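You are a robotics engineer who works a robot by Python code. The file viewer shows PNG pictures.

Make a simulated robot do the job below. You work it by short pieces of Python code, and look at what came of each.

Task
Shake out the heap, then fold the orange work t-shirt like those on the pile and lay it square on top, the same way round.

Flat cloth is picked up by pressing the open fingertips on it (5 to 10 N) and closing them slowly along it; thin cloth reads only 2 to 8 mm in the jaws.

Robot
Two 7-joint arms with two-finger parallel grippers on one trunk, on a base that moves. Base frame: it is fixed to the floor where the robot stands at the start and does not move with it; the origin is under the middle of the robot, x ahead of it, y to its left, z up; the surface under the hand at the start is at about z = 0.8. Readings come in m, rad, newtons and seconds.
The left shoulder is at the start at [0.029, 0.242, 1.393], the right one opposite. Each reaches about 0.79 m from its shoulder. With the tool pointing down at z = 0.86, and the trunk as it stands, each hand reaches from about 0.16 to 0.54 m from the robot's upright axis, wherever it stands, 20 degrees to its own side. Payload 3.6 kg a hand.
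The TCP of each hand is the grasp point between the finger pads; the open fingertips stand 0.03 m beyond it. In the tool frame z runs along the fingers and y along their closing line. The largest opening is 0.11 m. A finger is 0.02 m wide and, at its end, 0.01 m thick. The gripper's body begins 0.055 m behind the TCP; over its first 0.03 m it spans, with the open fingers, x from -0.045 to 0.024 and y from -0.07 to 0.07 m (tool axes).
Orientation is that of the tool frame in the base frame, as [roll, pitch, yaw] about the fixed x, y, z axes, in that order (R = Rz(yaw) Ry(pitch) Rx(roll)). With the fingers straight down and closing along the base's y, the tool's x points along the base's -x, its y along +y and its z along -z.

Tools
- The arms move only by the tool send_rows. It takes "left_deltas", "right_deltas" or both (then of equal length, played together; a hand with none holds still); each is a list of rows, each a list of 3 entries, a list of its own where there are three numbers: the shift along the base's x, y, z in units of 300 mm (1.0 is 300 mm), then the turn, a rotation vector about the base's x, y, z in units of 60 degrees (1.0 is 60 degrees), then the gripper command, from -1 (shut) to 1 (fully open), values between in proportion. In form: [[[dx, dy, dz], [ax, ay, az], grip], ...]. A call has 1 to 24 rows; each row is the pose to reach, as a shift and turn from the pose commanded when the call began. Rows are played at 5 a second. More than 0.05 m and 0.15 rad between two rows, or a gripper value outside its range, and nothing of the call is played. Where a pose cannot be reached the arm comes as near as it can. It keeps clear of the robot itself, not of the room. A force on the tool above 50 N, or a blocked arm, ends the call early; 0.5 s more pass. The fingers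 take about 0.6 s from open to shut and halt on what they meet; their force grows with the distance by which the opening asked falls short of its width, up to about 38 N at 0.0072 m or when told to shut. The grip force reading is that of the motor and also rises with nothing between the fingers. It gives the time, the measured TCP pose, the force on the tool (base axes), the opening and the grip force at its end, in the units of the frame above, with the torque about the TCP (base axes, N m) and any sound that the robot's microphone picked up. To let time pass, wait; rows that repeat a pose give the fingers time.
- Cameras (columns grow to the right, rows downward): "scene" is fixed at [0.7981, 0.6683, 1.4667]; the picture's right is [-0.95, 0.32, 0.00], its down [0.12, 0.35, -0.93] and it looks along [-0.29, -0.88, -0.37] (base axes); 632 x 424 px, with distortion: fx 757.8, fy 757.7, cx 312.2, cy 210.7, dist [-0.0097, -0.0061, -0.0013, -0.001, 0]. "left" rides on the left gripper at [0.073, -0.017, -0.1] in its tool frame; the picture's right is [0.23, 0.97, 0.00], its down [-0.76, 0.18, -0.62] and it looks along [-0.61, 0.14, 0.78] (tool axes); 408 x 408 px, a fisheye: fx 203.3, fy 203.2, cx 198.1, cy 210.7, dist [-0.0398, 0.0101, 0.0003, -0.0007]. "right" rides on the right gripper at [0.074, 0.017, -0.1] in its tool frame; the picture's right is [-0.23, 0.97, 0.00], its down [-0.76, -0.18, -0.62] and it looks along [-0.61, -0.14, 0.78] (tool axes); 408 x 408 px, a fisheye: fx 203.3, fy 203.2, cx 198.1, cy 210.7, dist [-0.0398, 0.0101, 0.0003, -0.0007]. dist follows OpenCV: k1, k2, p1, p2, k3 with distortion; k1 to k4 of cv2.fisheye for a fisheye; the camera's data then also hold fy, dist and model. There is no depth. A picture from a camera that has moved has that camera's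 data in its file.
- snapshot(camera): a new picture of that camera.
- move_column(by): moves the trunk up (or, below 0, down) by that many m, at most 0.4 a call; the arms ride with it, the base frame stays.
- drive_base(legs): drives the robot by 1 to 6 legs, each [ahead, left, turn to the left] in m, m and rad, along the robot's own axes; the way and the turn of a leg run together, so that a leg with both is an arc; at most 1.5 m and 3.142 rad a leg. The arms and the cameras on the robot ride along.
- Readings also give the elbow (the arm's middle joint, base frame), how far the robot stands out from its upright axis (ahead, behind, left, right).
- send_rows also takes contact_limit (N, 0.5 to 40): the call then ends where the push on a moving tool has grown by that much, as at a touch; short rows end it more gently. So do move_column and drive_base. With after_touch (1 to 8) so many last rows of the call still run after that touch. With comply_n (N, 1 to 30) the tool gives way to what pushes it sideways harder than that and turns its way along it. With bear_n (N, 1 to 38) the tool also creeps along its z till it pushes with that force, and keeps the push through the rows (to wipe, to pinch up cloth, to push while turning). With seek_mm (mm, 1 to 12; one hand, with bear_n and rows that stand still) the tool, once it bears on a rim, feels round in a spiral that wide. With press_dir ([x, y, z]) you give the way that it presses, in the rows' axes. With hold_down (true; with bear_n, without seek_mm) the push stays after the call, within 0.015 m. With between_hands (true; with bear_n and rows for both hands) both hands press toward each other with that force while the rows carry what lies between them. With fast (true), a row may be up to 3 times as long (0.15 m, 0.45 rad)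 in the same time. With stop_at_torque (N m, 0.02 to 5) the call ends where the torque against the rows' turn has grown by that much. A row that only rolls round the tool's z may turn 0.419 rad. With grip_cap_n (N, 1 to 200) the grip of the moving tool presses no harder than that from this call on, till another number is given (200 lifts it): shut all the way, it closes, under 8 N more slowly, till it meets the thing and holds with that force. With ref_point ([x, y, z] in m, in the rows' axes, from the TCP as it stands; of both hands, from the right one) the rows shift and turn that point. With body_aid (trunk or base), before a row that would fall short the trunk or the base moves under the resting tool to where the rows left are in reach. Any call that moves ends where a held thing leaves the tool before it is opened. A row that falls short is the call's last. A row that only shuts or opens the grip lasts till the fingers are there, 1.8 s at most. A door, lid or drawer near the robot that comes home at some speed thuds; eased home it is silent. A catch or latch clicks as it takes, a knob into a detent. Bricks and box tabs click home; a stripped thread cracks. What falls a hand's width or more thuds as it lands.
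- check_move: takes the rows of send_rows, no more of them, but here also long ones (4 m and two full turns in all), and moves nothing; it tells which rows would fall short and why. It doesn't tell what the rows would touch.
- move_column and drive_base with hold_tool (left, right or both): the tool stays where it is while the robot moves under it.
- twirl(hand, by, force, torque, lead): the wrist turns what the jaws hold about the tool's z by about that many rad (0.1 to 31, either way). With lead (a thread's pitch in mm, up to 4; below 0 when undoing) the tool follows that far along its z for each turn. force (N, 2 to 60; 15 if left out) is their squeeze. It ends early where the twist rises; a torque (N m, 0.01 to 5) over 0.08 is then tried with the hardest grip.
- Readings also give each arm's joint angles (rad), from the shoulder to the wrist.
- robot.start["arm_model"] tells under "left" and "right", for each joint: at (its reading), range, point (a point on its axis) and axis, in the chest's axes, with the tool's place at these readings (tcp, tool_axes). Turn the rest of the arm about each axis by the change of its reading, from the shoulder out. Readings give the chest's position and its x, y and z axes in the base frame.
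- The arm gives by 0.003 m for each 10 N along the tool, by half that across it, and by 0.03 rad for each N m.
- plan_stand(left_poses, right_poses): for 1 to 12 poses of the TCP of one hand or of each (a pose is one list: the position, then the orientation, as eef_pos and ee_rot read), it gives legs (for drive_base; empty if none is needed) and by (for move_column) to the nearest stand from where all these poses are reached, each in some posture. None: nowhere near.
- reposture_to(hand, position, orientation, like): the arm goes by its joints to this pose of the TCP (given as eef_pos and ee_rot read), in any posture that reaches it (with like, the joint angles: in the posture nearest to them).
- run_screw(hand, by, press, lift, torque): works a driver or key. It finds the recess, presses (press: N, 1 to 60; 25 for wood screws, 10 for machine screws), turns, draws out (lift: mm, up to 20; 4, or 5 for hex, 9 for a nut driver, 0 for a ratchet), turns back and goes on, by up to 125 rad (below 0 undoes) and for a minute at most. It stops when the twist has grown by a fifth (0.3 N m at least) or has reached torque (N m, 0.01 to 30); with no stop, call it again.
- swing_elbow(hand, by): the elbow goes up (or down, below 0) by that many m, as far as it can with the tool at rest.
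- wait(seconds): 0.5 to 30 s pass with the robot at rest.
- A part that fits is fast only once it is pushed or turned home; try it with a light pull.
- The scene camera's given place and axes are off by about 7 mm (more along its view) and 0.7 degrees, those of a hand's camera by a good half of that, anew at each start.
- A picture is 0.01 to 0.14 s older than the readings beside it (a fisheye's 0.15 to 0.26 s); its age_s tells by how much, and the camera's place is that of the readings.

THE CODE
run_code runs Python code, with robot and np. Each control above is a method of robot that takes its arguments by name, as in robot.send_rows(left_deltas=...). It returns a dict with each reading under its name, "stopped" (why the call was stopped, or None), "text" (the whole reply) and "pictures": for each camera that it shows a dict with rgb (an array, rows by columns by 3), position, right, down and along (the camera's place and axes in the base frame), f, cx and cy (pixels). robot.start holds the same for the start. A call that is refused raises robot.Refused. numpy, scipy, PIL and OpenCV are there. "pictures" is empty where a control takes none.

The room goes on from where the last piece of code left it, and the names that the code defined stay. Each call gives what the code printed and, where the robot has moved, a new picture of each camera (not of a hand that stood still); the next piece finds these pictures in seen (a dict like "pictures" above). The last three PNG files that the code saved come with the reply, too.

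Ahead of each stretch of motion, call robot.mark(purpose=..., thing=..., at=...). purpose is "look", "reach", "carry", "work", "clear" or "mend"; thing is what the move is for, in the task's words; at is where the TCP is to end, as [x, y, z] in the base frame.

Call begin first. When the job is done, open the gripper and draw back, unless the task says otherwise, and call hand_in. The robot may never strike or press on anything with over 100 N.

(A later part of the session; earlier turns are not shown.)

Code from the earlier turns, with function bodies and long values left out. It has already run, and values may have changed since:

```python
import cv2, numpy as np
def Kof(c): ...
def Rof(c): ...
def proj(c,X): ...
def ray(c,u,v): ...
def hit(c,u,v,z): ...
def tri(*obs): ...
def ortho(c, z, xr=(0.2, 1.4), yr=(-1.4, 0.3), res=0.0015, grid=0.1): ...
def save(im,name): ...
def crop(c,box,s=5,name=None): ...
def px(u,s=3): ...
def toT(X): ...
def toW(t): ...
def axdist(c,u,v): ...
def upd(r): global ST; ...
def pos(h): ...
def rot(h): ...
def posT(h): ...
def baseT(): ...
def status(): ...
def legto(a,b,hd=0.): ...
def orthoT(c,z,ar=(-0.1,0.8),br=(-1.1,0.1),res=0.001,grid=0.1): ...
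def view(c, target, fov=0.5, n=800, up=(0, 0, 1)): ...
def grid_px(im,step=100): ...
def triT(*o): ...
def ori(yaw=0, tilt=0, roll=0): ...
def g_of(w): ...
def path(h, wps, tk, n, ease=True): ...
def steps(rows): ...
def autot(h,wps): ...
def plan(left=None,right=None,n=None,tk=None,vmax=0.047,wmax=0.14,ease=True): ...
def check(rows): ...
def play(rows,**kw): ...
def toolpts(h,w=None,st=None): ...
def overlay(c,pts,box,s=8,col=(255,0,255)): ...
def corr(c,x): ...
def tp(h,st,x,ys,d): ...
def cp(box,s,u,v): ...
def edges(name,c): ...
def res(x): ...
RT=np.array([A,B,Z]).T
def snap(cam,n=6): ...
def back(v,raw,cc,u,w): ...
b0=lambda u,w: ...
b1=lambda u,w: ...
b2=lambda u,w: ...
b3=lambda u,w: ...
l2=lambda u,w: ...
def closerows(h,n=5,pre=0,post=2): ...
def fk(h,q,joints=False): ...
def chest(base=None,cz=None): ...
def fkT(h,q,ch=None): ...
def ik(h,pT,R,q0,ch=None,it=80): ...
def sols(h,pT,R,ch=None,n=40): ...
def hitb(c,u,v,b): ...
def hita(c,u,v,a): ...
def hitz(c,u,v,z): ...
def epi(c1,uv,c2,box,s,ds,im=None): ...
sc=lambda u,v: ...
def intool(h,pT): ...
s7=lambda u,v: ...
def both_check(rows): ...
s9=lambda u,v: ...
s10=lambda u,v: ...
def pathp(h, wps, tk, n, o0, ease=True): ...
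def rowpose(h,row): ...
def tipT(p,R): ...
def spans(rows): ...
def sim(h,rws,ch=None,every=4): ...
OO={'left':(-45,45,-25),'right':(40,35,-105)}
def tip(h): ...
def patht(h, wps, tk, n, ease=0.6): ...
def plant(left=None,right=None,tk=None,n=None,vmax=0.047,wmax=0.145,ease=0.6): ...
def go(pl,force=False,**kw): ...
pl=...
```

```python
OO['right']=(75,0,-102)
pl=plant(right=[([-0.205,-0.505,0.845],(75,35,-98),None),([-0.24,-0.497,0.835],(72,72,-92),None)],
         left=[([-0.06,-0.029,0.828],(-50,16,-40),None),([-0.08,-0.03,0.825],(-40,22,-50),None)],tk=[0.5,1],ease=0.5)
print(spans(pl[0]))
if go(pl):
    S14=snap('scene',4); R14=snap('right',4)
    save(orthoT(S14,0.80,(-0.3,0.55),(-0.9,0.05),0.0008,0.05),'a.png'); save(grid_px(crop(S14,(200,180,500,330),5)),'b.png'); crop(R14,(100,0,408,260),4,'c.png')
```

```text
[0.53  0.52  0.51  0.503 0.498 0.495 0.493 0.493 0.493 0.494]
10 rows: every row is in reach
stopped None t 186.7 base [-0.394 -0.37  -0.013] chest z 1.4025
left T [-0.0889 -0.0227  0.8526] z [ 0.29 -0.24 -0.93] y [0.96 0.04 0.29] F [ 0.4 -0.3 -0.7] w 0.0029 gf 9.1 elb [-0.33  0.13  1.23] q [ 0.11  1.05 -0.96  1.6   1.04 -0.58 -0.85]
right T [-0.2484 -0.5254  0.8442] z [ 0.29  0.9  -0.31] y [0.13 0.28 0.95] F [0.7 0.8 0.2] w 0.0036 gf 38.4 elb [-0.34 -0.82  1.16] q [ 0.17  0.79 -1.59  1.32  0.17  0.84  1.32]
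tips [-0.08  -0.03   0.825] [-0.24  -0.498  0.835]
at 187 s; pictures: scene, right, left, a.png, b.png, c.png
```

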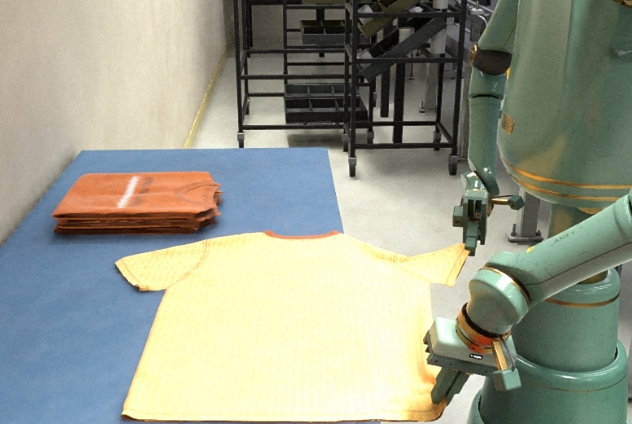

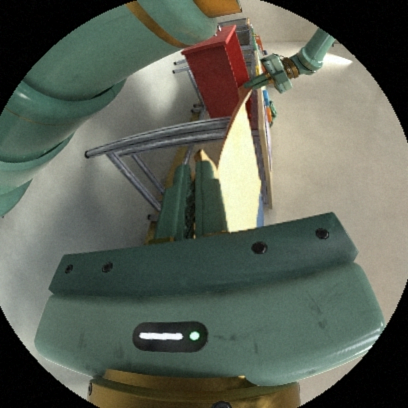

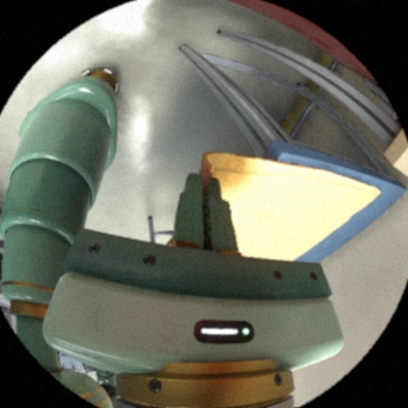

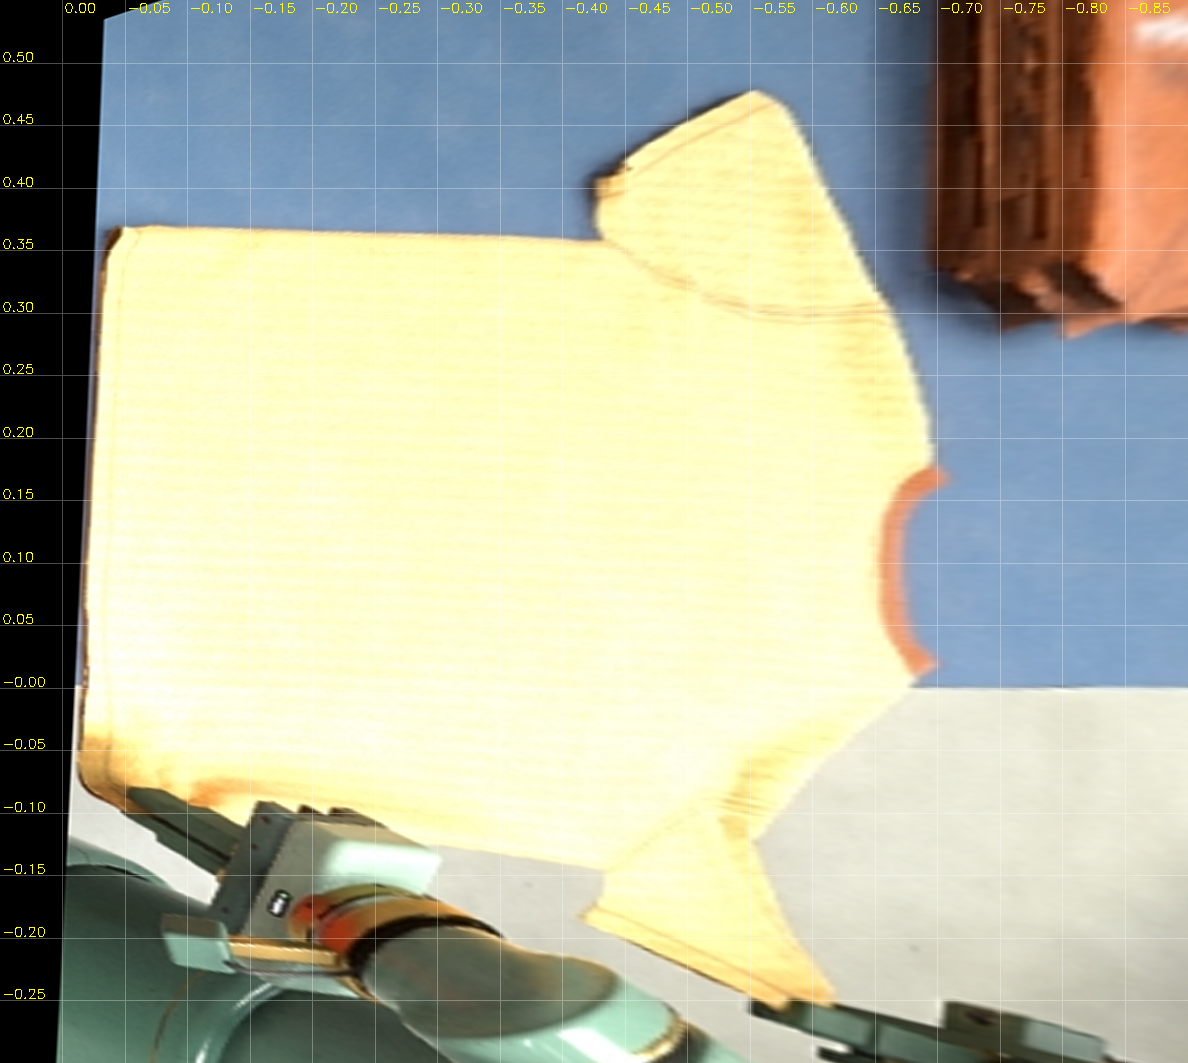

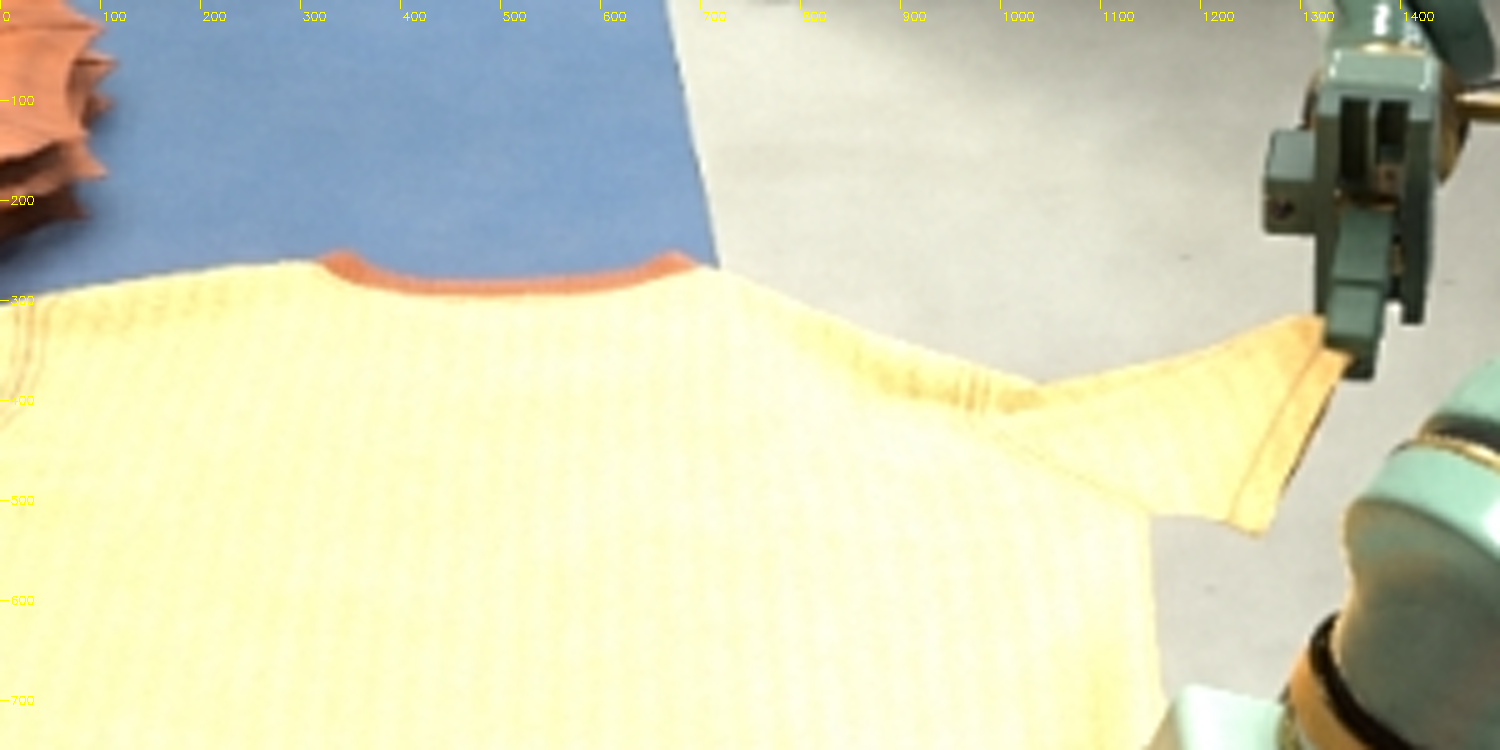

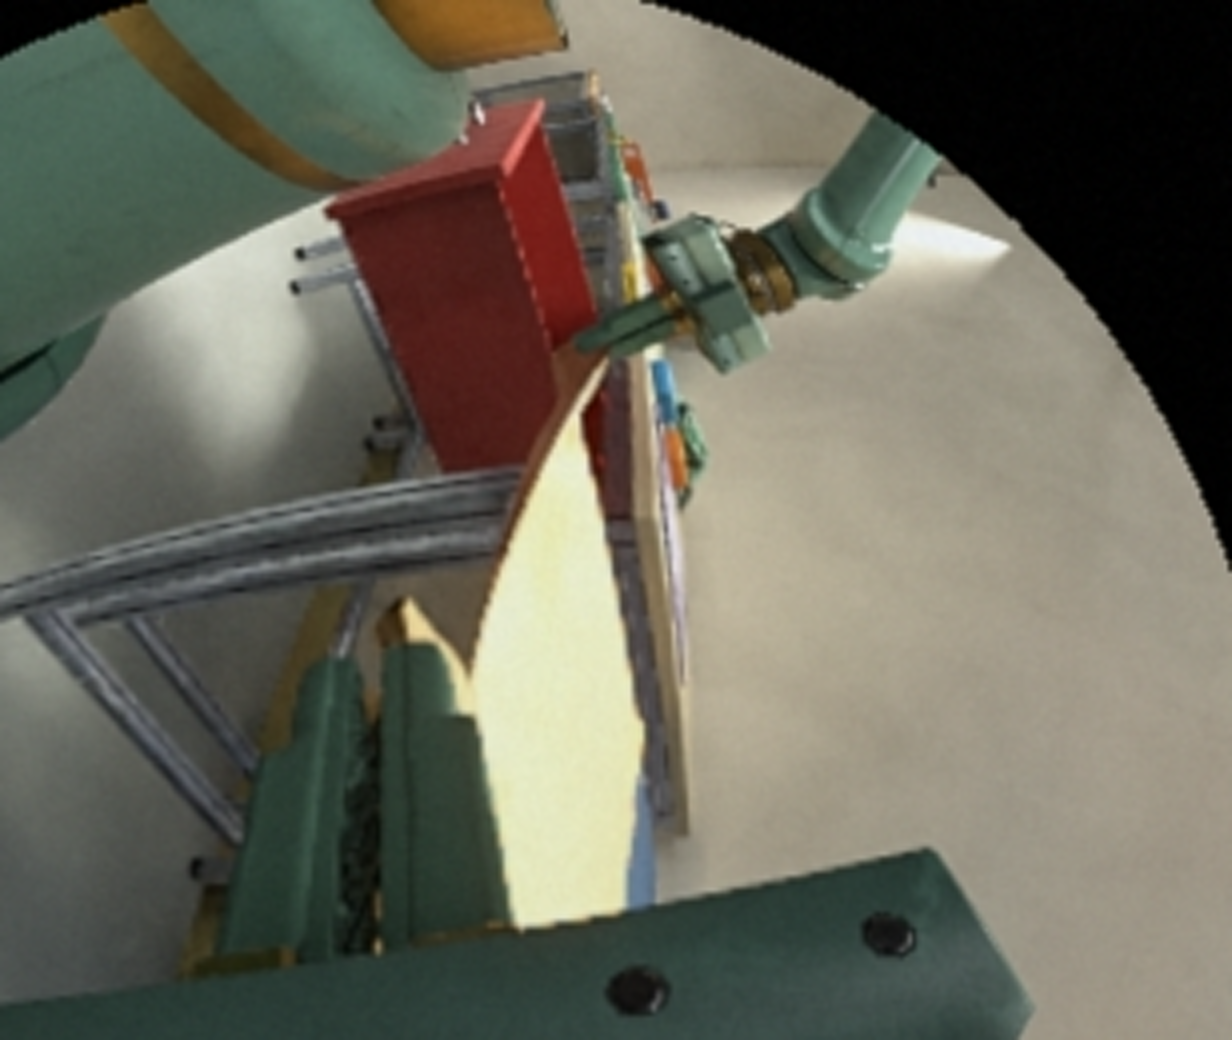

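```python
pl=plant(right=[([-0.175,-0.50,0.935],(78,62,-130),None),([-0.06,-0.503,0.985],(85,52,-168),None)],
         left=[([-0.062,-0.03,0.85],(-55,18,-35),None),([-0.028,-0.031,0.862],(-100,12,10),None)],tk=[0.5,1],ease=0.5)
print(spans(pl[0]))
robot.mark(purpose='work',thing='t-shirt (fold the near side)',at=toW([0.125,-0.535,0.84]).tolist())
if go(pl):
    upd(robot.move_column(by=-0.2,hold_tool='both')); status()
    S14=snap('scene',3); save(grid_px(crop(S14,(200,130,500,330),5)),'b.png')
```

```text
[0.494 0.493 0.492 0.492 0.491 0.49  0.49  0.489 0.489 0.489 0.489]
11 rows: right hand would fall short: row 11 (row 11: joint 3, 7 at its end (1 is at the shoulder); short by 0.006 m and 0.017 rad; another posture of the arm reaches the last pose; with body_aid the robot looks for a place from which the rows are in reach)
at 187 s; pictures: scene
```

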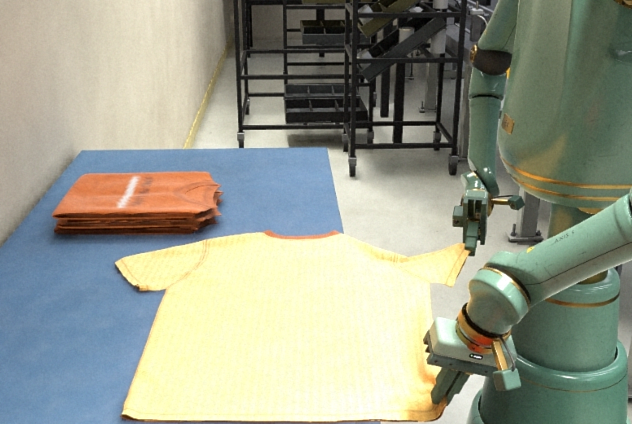

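```python
for o1,o2 in[((78,62,-120),(85,55,-145)),((70,45,-100),(80,40,-140)),((60,55,-100),(60,45,-130)),((80,72,-130),(85,70,-165))]:
    print(o1,o2)
    pl=plant(right=[([-0.175,-0.50,0.935],o1,None),([-0.06,-0.503,0.985],o2,None),([0.03,-0.508,0.92],(88,o2[1]-5,o2[2]-15),None)],tk=[0.35,0.7,1],ease=0.5,n=14)
    both_check(pl[0]); sim('right',pl[0]['right'],every=5)
```

```text
(78, 62, -120) (85, 55, -145)
14 rows: right hand would fall short: row 13, 14 (row 13: joint 3, 7 at its end (1 is at the shoulder); short by 0.027 m and 0.052 rad; another posture of the arm reaches the last pose; with body_aid the robot looks for a place from which the rows are in reach)
right 0 [ 0.21  0.86 -1.61  1.46  0.22  0.72  1.42] 0.0
right 5 [ 0.84  1.05 -2.    1.91  0.38  0.28  2.25] 0.0
right 10 [ 1.49  0.69 -2.54  1.65  0.43  0.5   2.97] 0.001
right 11 [ 1.45  0.63 -2.54  1.54  0.48  0.55  2.97] 0.011
right 12 [ 1.4   0.57 -2.54  1.42  0.51  0.6   2.97] 0.02
right 13 [ 1.34  0.52 -2.54  1.31  0.54  0.65  2.97] 0.028
(70, 45, -100) (80, 40, -140)
14 rows: every row is in reach
right 0 [ 0.16  0.9  -1.54  1.55  0.3   0.56  1.35] 0.0
right 5 [ 0.17  1.05 -1.14  2.15  0.87 -0.55  1.72] 0.0
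right 10 [ 0.61  0.87 -1.14  1.81  1.64 -0.98  2.02] 0.0
right 13 [ 0.69  0.65 -1.16  1.39  1.79 -1.09  1.87] 0.0
(60, 55, -100) (60, 45, -130)
14 rows: every row is in reach
right 0 [ 0.13  0.87 -1.52  1.5   0.29  0.65  1.3 ] 0.0
right 5 [-0.33  0.9  -0.66  2.11  0.92 -0.42  1.42] 0.0
right 10 [ 0.12  0.71 -0.59  1.94  1.32 -1.09  2.07] 0.0
right 13 [ 0.46  0.53 -0.73  1.35  1.74 -1.33  1.62] 0.0
(80, 72, -130) (85, 70, -165)
14 rows: right hand would fall short: row 12, 13, 14 (row 12: joint 3, 7 at its end (1 is at the shoulder); short by 0.024 m and 0.07 rad; another posture of the arm reaches the last pose; with body_aid the robot looks for a place from which the rows are in reach)
right 0 [ 0.22  0.85 -1.63  1.42  0.19  0.79  1.45] 0.0
right 5 [ 0.77  0.99 -1.98  1.72  0.23  0.66  2.38] 0.0
right 10 [ 1.33  0.66 -2.54  1.45  0.51  0.96  2.97] 0.009
right 11 [ 1.29  0.61 -2.54  1.35  0.55  1.    2.97] 0.025
right 12 [ 1.24  0.56 -2.54  1.25  0.59  1.04  2.97] 0.039
right 13 [ 1.19  0.51 -2.54  1.15  0.61  1.06  2.97] 0.051
at 187 s; pictures: scene
```

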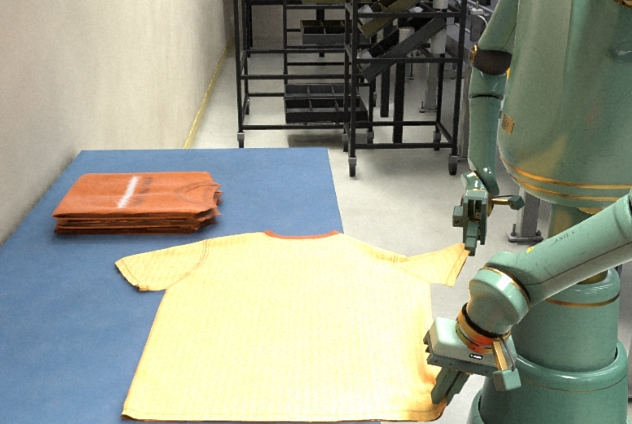

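```python
pl=plant(right=[([-0.175,-0.50,0.935],(60,55,-103),None),([-0.06,-0.503,0.985],(62,46,-138),None)],
         left=[([-0.062,-0.03,0.85],(-55,18,-35),None),([-0.028,-0.031,0.862],(-100,12,10),None)],tk=[0.5,1],ease=0.5,n=11)
robot.mark(purpose='work',thing='t-shirt (fold the near side)',at=toW([0.125,-0.535,0.84]).tolist())
if go(pl):
    upd(robot.move_column(by=-0.2,hold_tool='both')); status()
    S14=snap('scene',3); save(grid_px(crop(S14,(200,130,500,330),5)),'b.png')
```

```text
11 rows: every row is in reach
stopped None t 190.3 base [-0.394 -0.37  -0.013] chest z 1.4022
left T [-0.0268 -0.0258  0.8905] z [-0.04 -0.2  -0.98] y [ 1.   -0.01 -0.04] F [ 0.1  0.  -0.5] w 0.0029 gf 9.7 elb [-0.25  0.1   1.22] q [ 0.5   0.93 -1.05  1.42  1.58 -1.23 -0.88]
right T [-0.0706 -0.5222  1.0049] z [ 0.34  0.63 -0.69] y [0.87 0.06 0.48] F [ 0.3  1.  -0.1] w 0.0036 gf 37.8 elb [-0.36 -0.82  1.17] q [-0.02  0.79 -0.58  2.08  1.19 -0.93  2.17]
tips [-0.028 -0.032  0.861] [-0.06  -0.503  0.984]
stopped None t 192.9 base [-0.394 -0.37  -0.013] chest z 1.2759
left T [-0.0258 -0.025   0.8912] z [-0.04 -0.2  -0.98] y [ 1.   -0.01 -0.04] F [ 0.2 -0.1 -0.5] w 0.0029 gf 8.7 elb [-0.25  0.15  1.17] q [ 0.64  1.22 -1.    1.87  1.75 -1.42 -0.6 ]
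right T [-0.0703 -0.522   1.0058] z [ 0.34  0.63 -0.69] y [0.87 0.06 0.48] F [ 0.3  0.8 -0.4] w 0.0036 gf 37.9 elb [-0.32 -0.86  1.08] q [ 0.13  0.96 -0.47  2.46  1.32 -1.2   2.6 ]
at 193 s; pictures: scene, right, left, b.png
```

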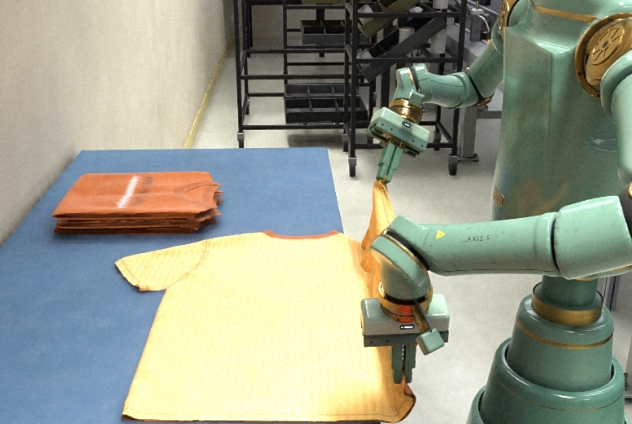

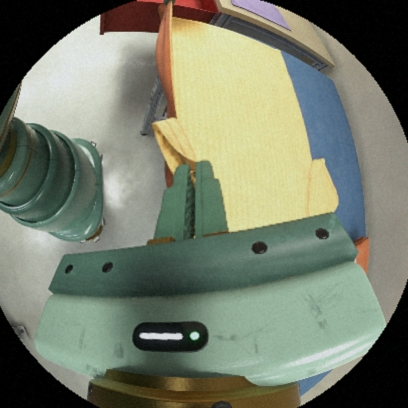

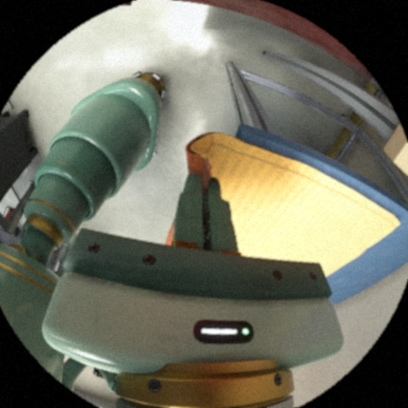

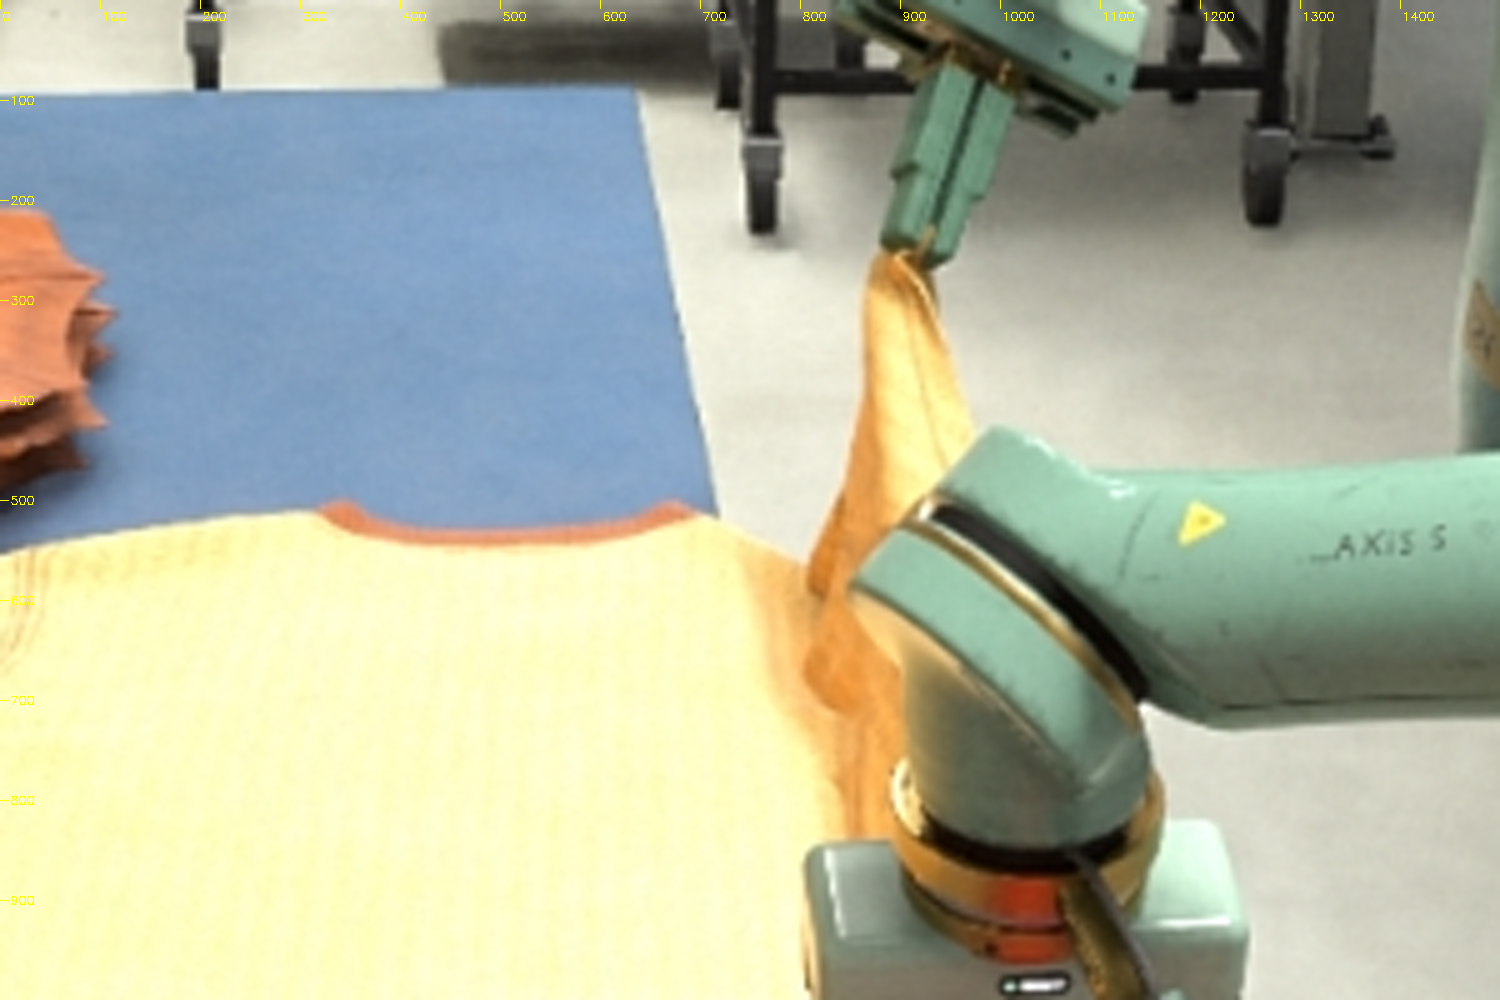

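```python
pl=plant(right=[([0.04,-0.507,0.915],(80,42,-162),None),([0.125,-0.511,0.825],(92,38,-185),None)],
         left=[([0.0,-0.032,0.848],(-150,24,60),None),([0.03,-0.033,0.821],(-175,38,85),None)],tk=[0.5,1],ease=0.6,n=10)
print(spans(pl[0]),steps(pl[0]['left']))
if go(pl):
    S14=snap('scene',4); R14=snap('right',4); L14=snap('left',6)
    save(orthoT(R14,0.803,(-0.1,0.45),(-0.8,0.0),0.0007,0.05),'a.png'); save(grid_px(crop(S14,(100,190,470,424),4)),'b.png'); crop(L14,(120,80,320,260),5,'c.png')
```

```text
[0.487 0.485 0.483 0.482 0.481 0.482 0.483 0.484 0.486 0.487] (np.float64(0.010662301566192293), np.float64(0.0788379418188215))
10 rows: every row is in reach
stopped None t 196.6 base [-0.394 -0.37  -0.013] chest z 1.2763
left T [ 0.0474 -0.0319  0.845 ] z [-0.62 -0.05 -0.79] y [ 0.79 -0.02 -0.62] F [-0.5  0.2 -0.6] w 0.0029 gf 9.3 elb [-0.1  -0.01  1.12] q [ 1.05  0.48 -1.27  0.62  2.22 -2.27 -0.62]
right T [ 0.1247 -0.5291  0.8482] z [-0.02  0.62 -0.79] y [ 1.   -0.03 -0.05] F [0.1 1.1 0.1] w 0.0036 gf 38.9 elb [-0.14 -0.72  1.06] q [ 0.78  0.4  -0.77  1.01  1.84 -1.5   2.24]
tips [ 0.029 -0.033  0.821] [ 0.124 -0.511  0.825]
at 197 s; pictures: scene, right, left, a.png, b.png, c.png
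```

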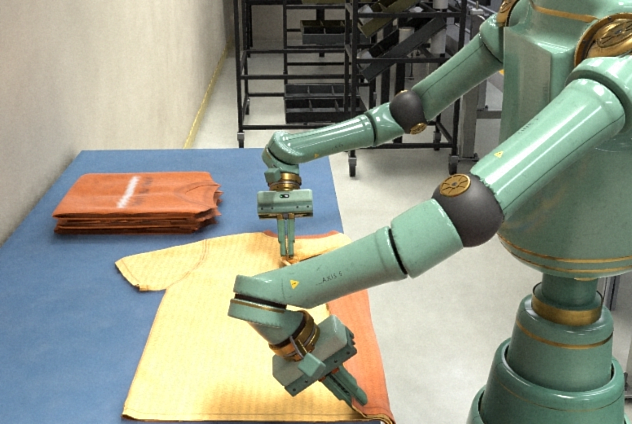

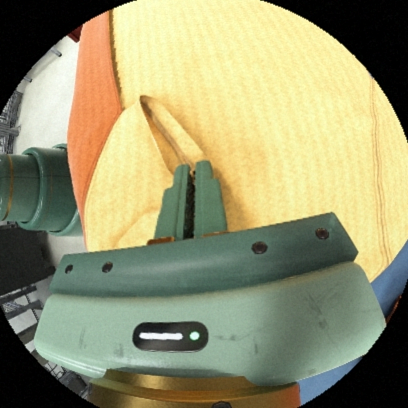

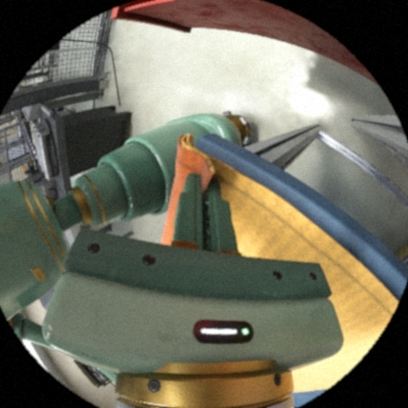

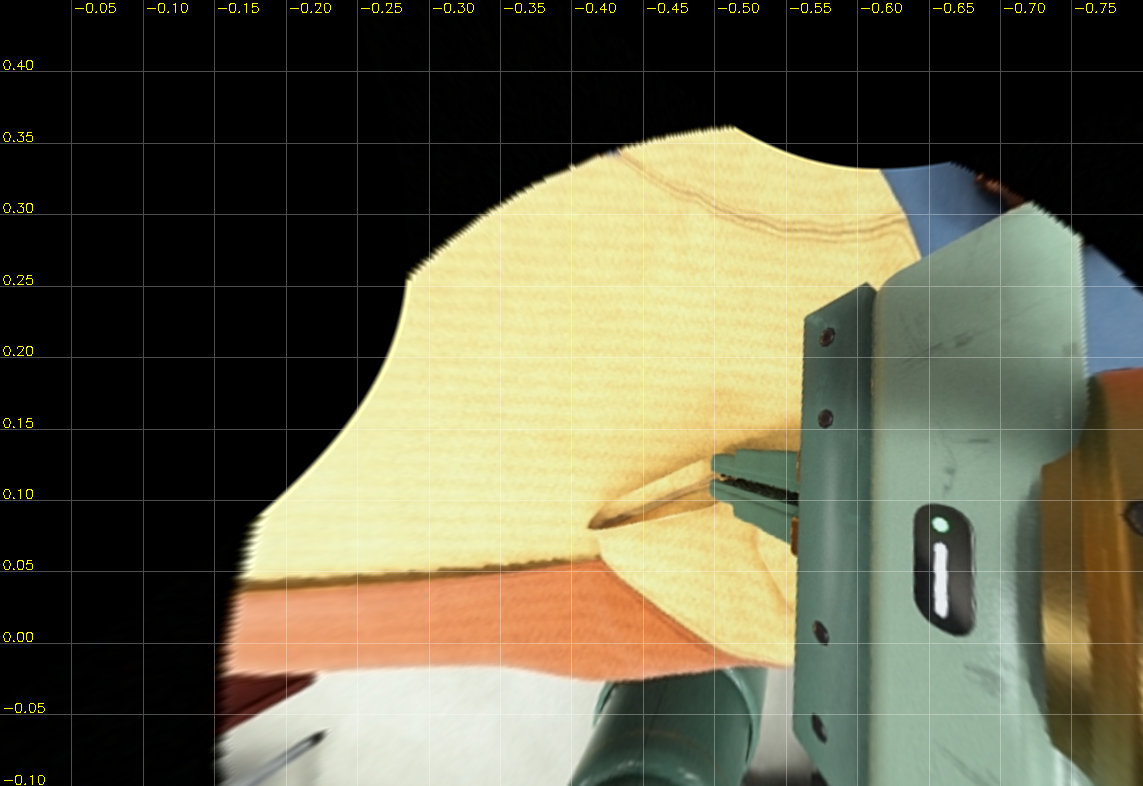

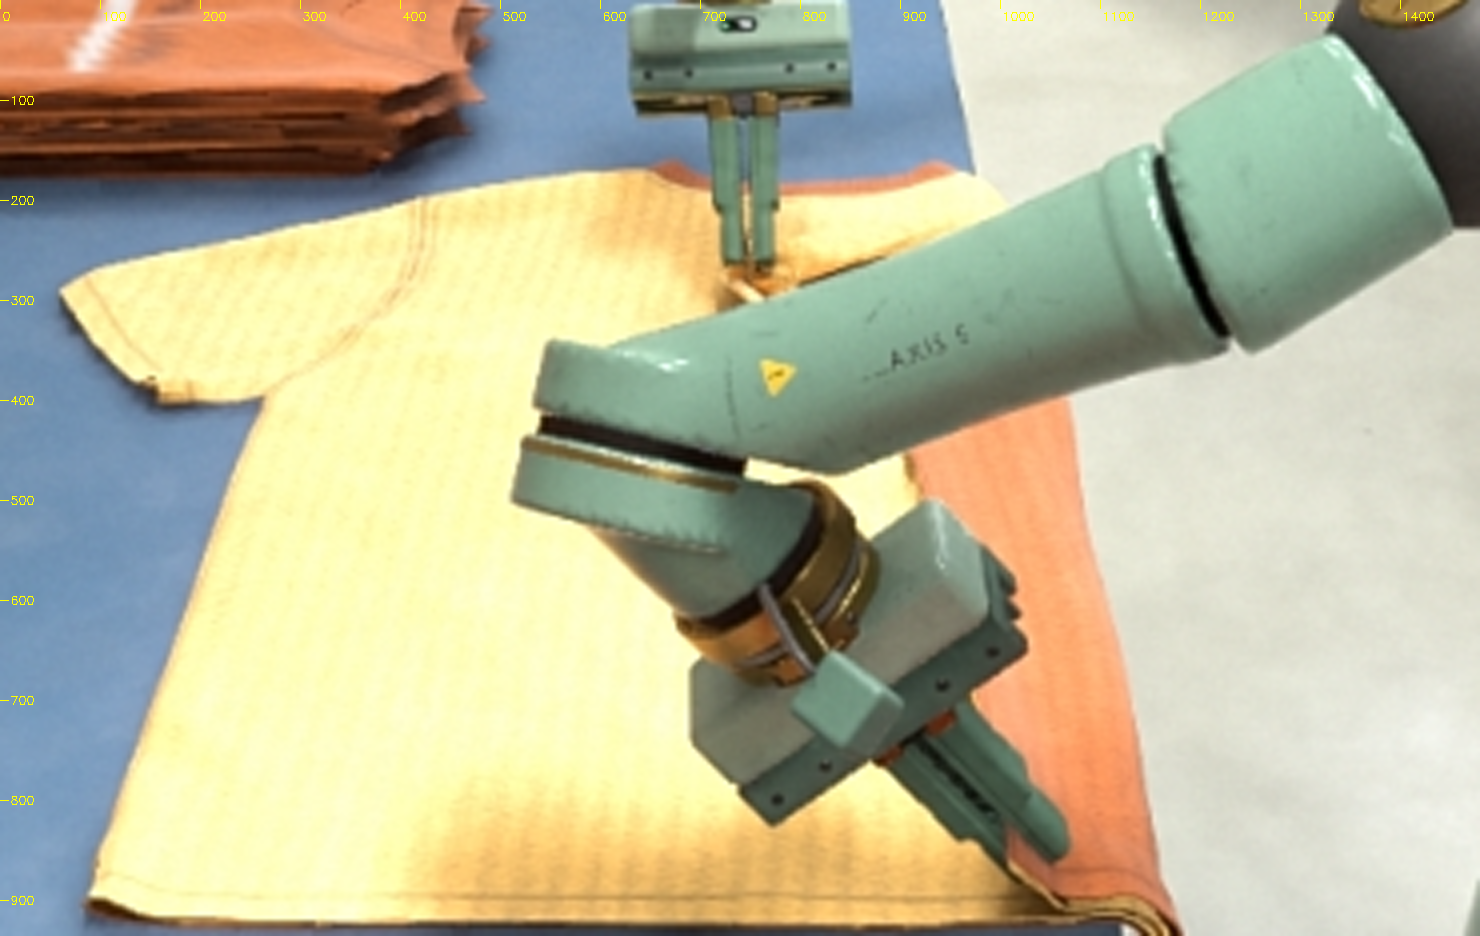

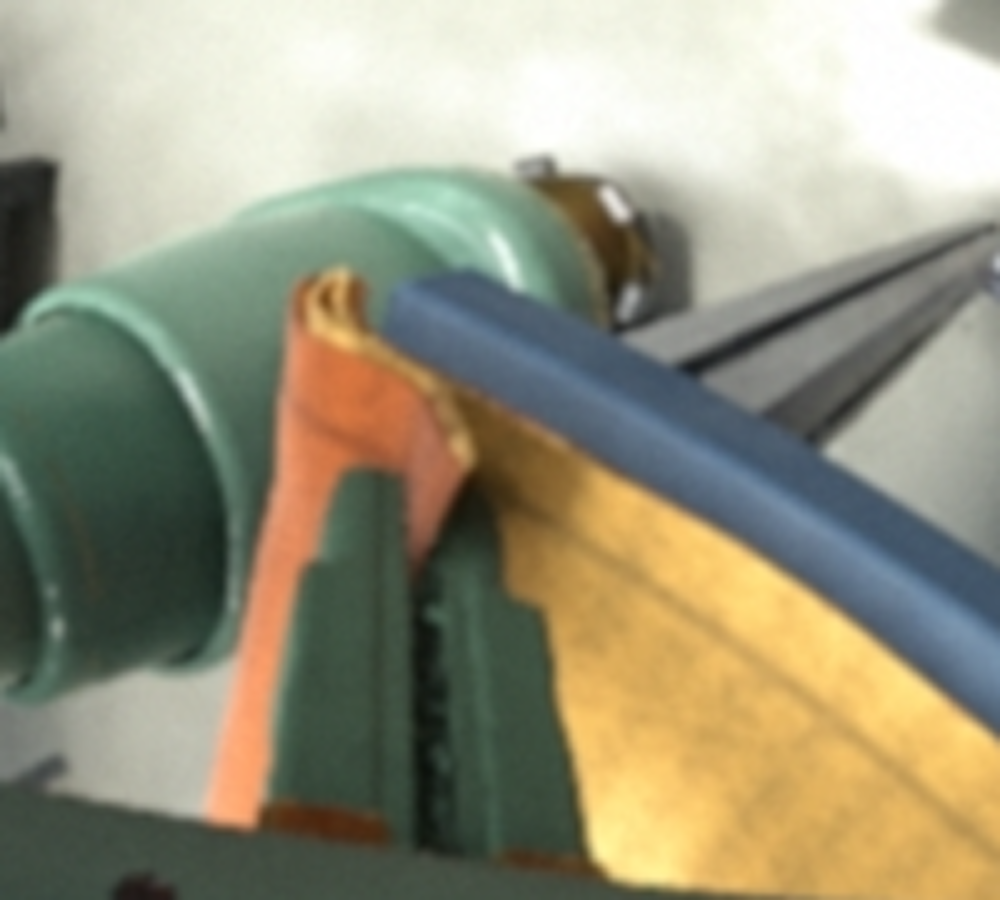

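```python
zl=RT.T@rot('left').apply([0,0,1]); zr=RT.T@rot('right').apply([0,0,1])
tl=np.array([0.05,-0.033,0.82]); tr=np.array([0.137,-0.511,0.822])
pl=plant(left=[(tl,None,-1),(tl+[0.002,0,0.003],None,g_of(0.022)),(tl-zl*0.045,(-175,30,85),g_of(0.03)),([0.11,-0.04,0.93],(-175,5,110),g_of(0.05))],
         right=[(tr,None,-1),(tr,None,g_of(0.022)),(tr-zr*0.045,None,g_of(0.03)),([0.16,-0.55,0.93],(92,15,-160),g_of(0.05))],tk=[0.2,0.42,0.68,1],n=14,ease=0)
print(steps(pl[0]['left']),steps(pl[0]['right']))
robot.mark(purpose='clear',thing='t-shirt',at=toW([0.16,-0.556,0.96]).tolist())
if go(pl):
    S14=snap('scene',4); R14=snap('right',4); L14=snap('left',6)
    save(orthoT(R14,0.803,(-0.1,0.55),(-0.8,0.0),0.0007,0.05),'a.png'); save(grid_px(crop(S14,(100,190,470,424),4)),'b.png'); save(orthoT(L14,0.803,(-0.1,0.55),(-0.7,0.1),0.0007,0.05),'c.png')
```

```text
(np.float64(0.021321474011884976), np.float64(0.19236387146551656)) (np.float64(0.021813576241368312), np.float64(0.19926654101809665))
14 rows: left hand would fall short: row 3, 4, 5, 6 (row 3: the arm is stretched; short by 0.005 m and 0.0 rad; another posture of the arm reaches the last pose; with body_aid the robot looks for a place from which the rows are in reach)
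at 197 s; pictures: scene
```

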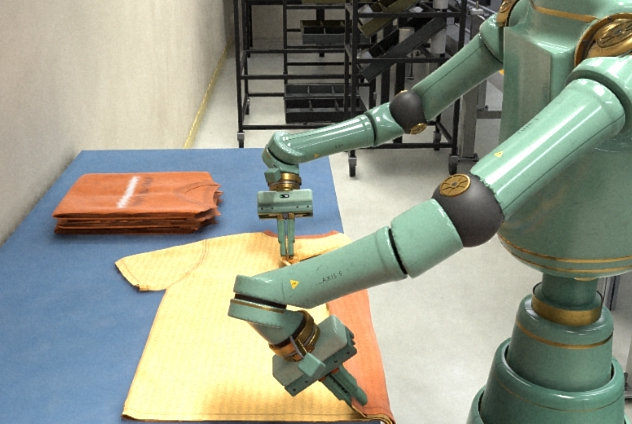

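```python
zl=RT.T@ori(-175,31,85).apply([0,0,1])
pl=plant(left=[(tl,(-175,31,85),-1),(tl+[0.002,0,0.003],None,g_of(0.022)),(tl-zl*0.045,(-175,22,85),g_of(0.03)),([0.11,-0.04,0.93],(-175,3,105),g_of(0.05))],
         right=[(tr,None,-1),(tr,None,g_of(0.022)),(tr-zr*0.045,(92,33,-180),g_of(0.03)),([0.16,-0.55,0.93],(92,15,-160),g_of(0.05))],tk=[0.18,0.37,0.6,1],n=16,ease=0)
print(steps(pl[0]['left']),steps(pl[0]['right']))
if go(pl):
    S14=snap('scene',4); R14=snap('right',4); L14=snap('left',6)
    save(orthoT(R14,0.803,(-0.1,0.55),(-0.8,0.0),0.0007,0.05),'a.png'); save(grid_px(crop(S14,(100,190,470,424),4)),'b.png'); save(orthoT(L14,0.803,(-0.1,0.55),(-0.7,0.1),0.0007,0.05),'c.png')
```

```text
(np.float64(0.014100134169473248), np.float64(0.10329638366072018)) (np.float64(0.015834510950436195), np.float64(0.09521551135614904))
16 rows: every row is in reach
stopped None t 201.0 base [-0.394 -0.37  -0.013] chest z 1.2755
left T [ 0.1108 -0.0397  0.9595] z [-0.05 -0.01 -1.  ] y [ 0.94  0.34 -0.05] F [-0.1 -0.1 -0.8] w 0.05 gf 0.0 elb [-0.14  0.09  1.18] q [ 1.14  0.87 -1.18  1.46  1.88 -1.88 -0.08]
right T [ 0.1602 -0.5577  0.9587] z [-0.01  0.26 -0.97] y [0.93 0.36 0.09] F [ 0.4  0.2 -0.4] w 0.0504 gf 0.0 elb [-0.1  -0.73  1.13] q [ 1.06  0.45 -0.91  1.2   1.78 -1.9   2.34]
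tips [ 0.109 -0.04   0.93 ] [ 0.16 -0.55  0.93]
at 201 s; pictures: scene, right, left, a.png, b.png, c.png
```

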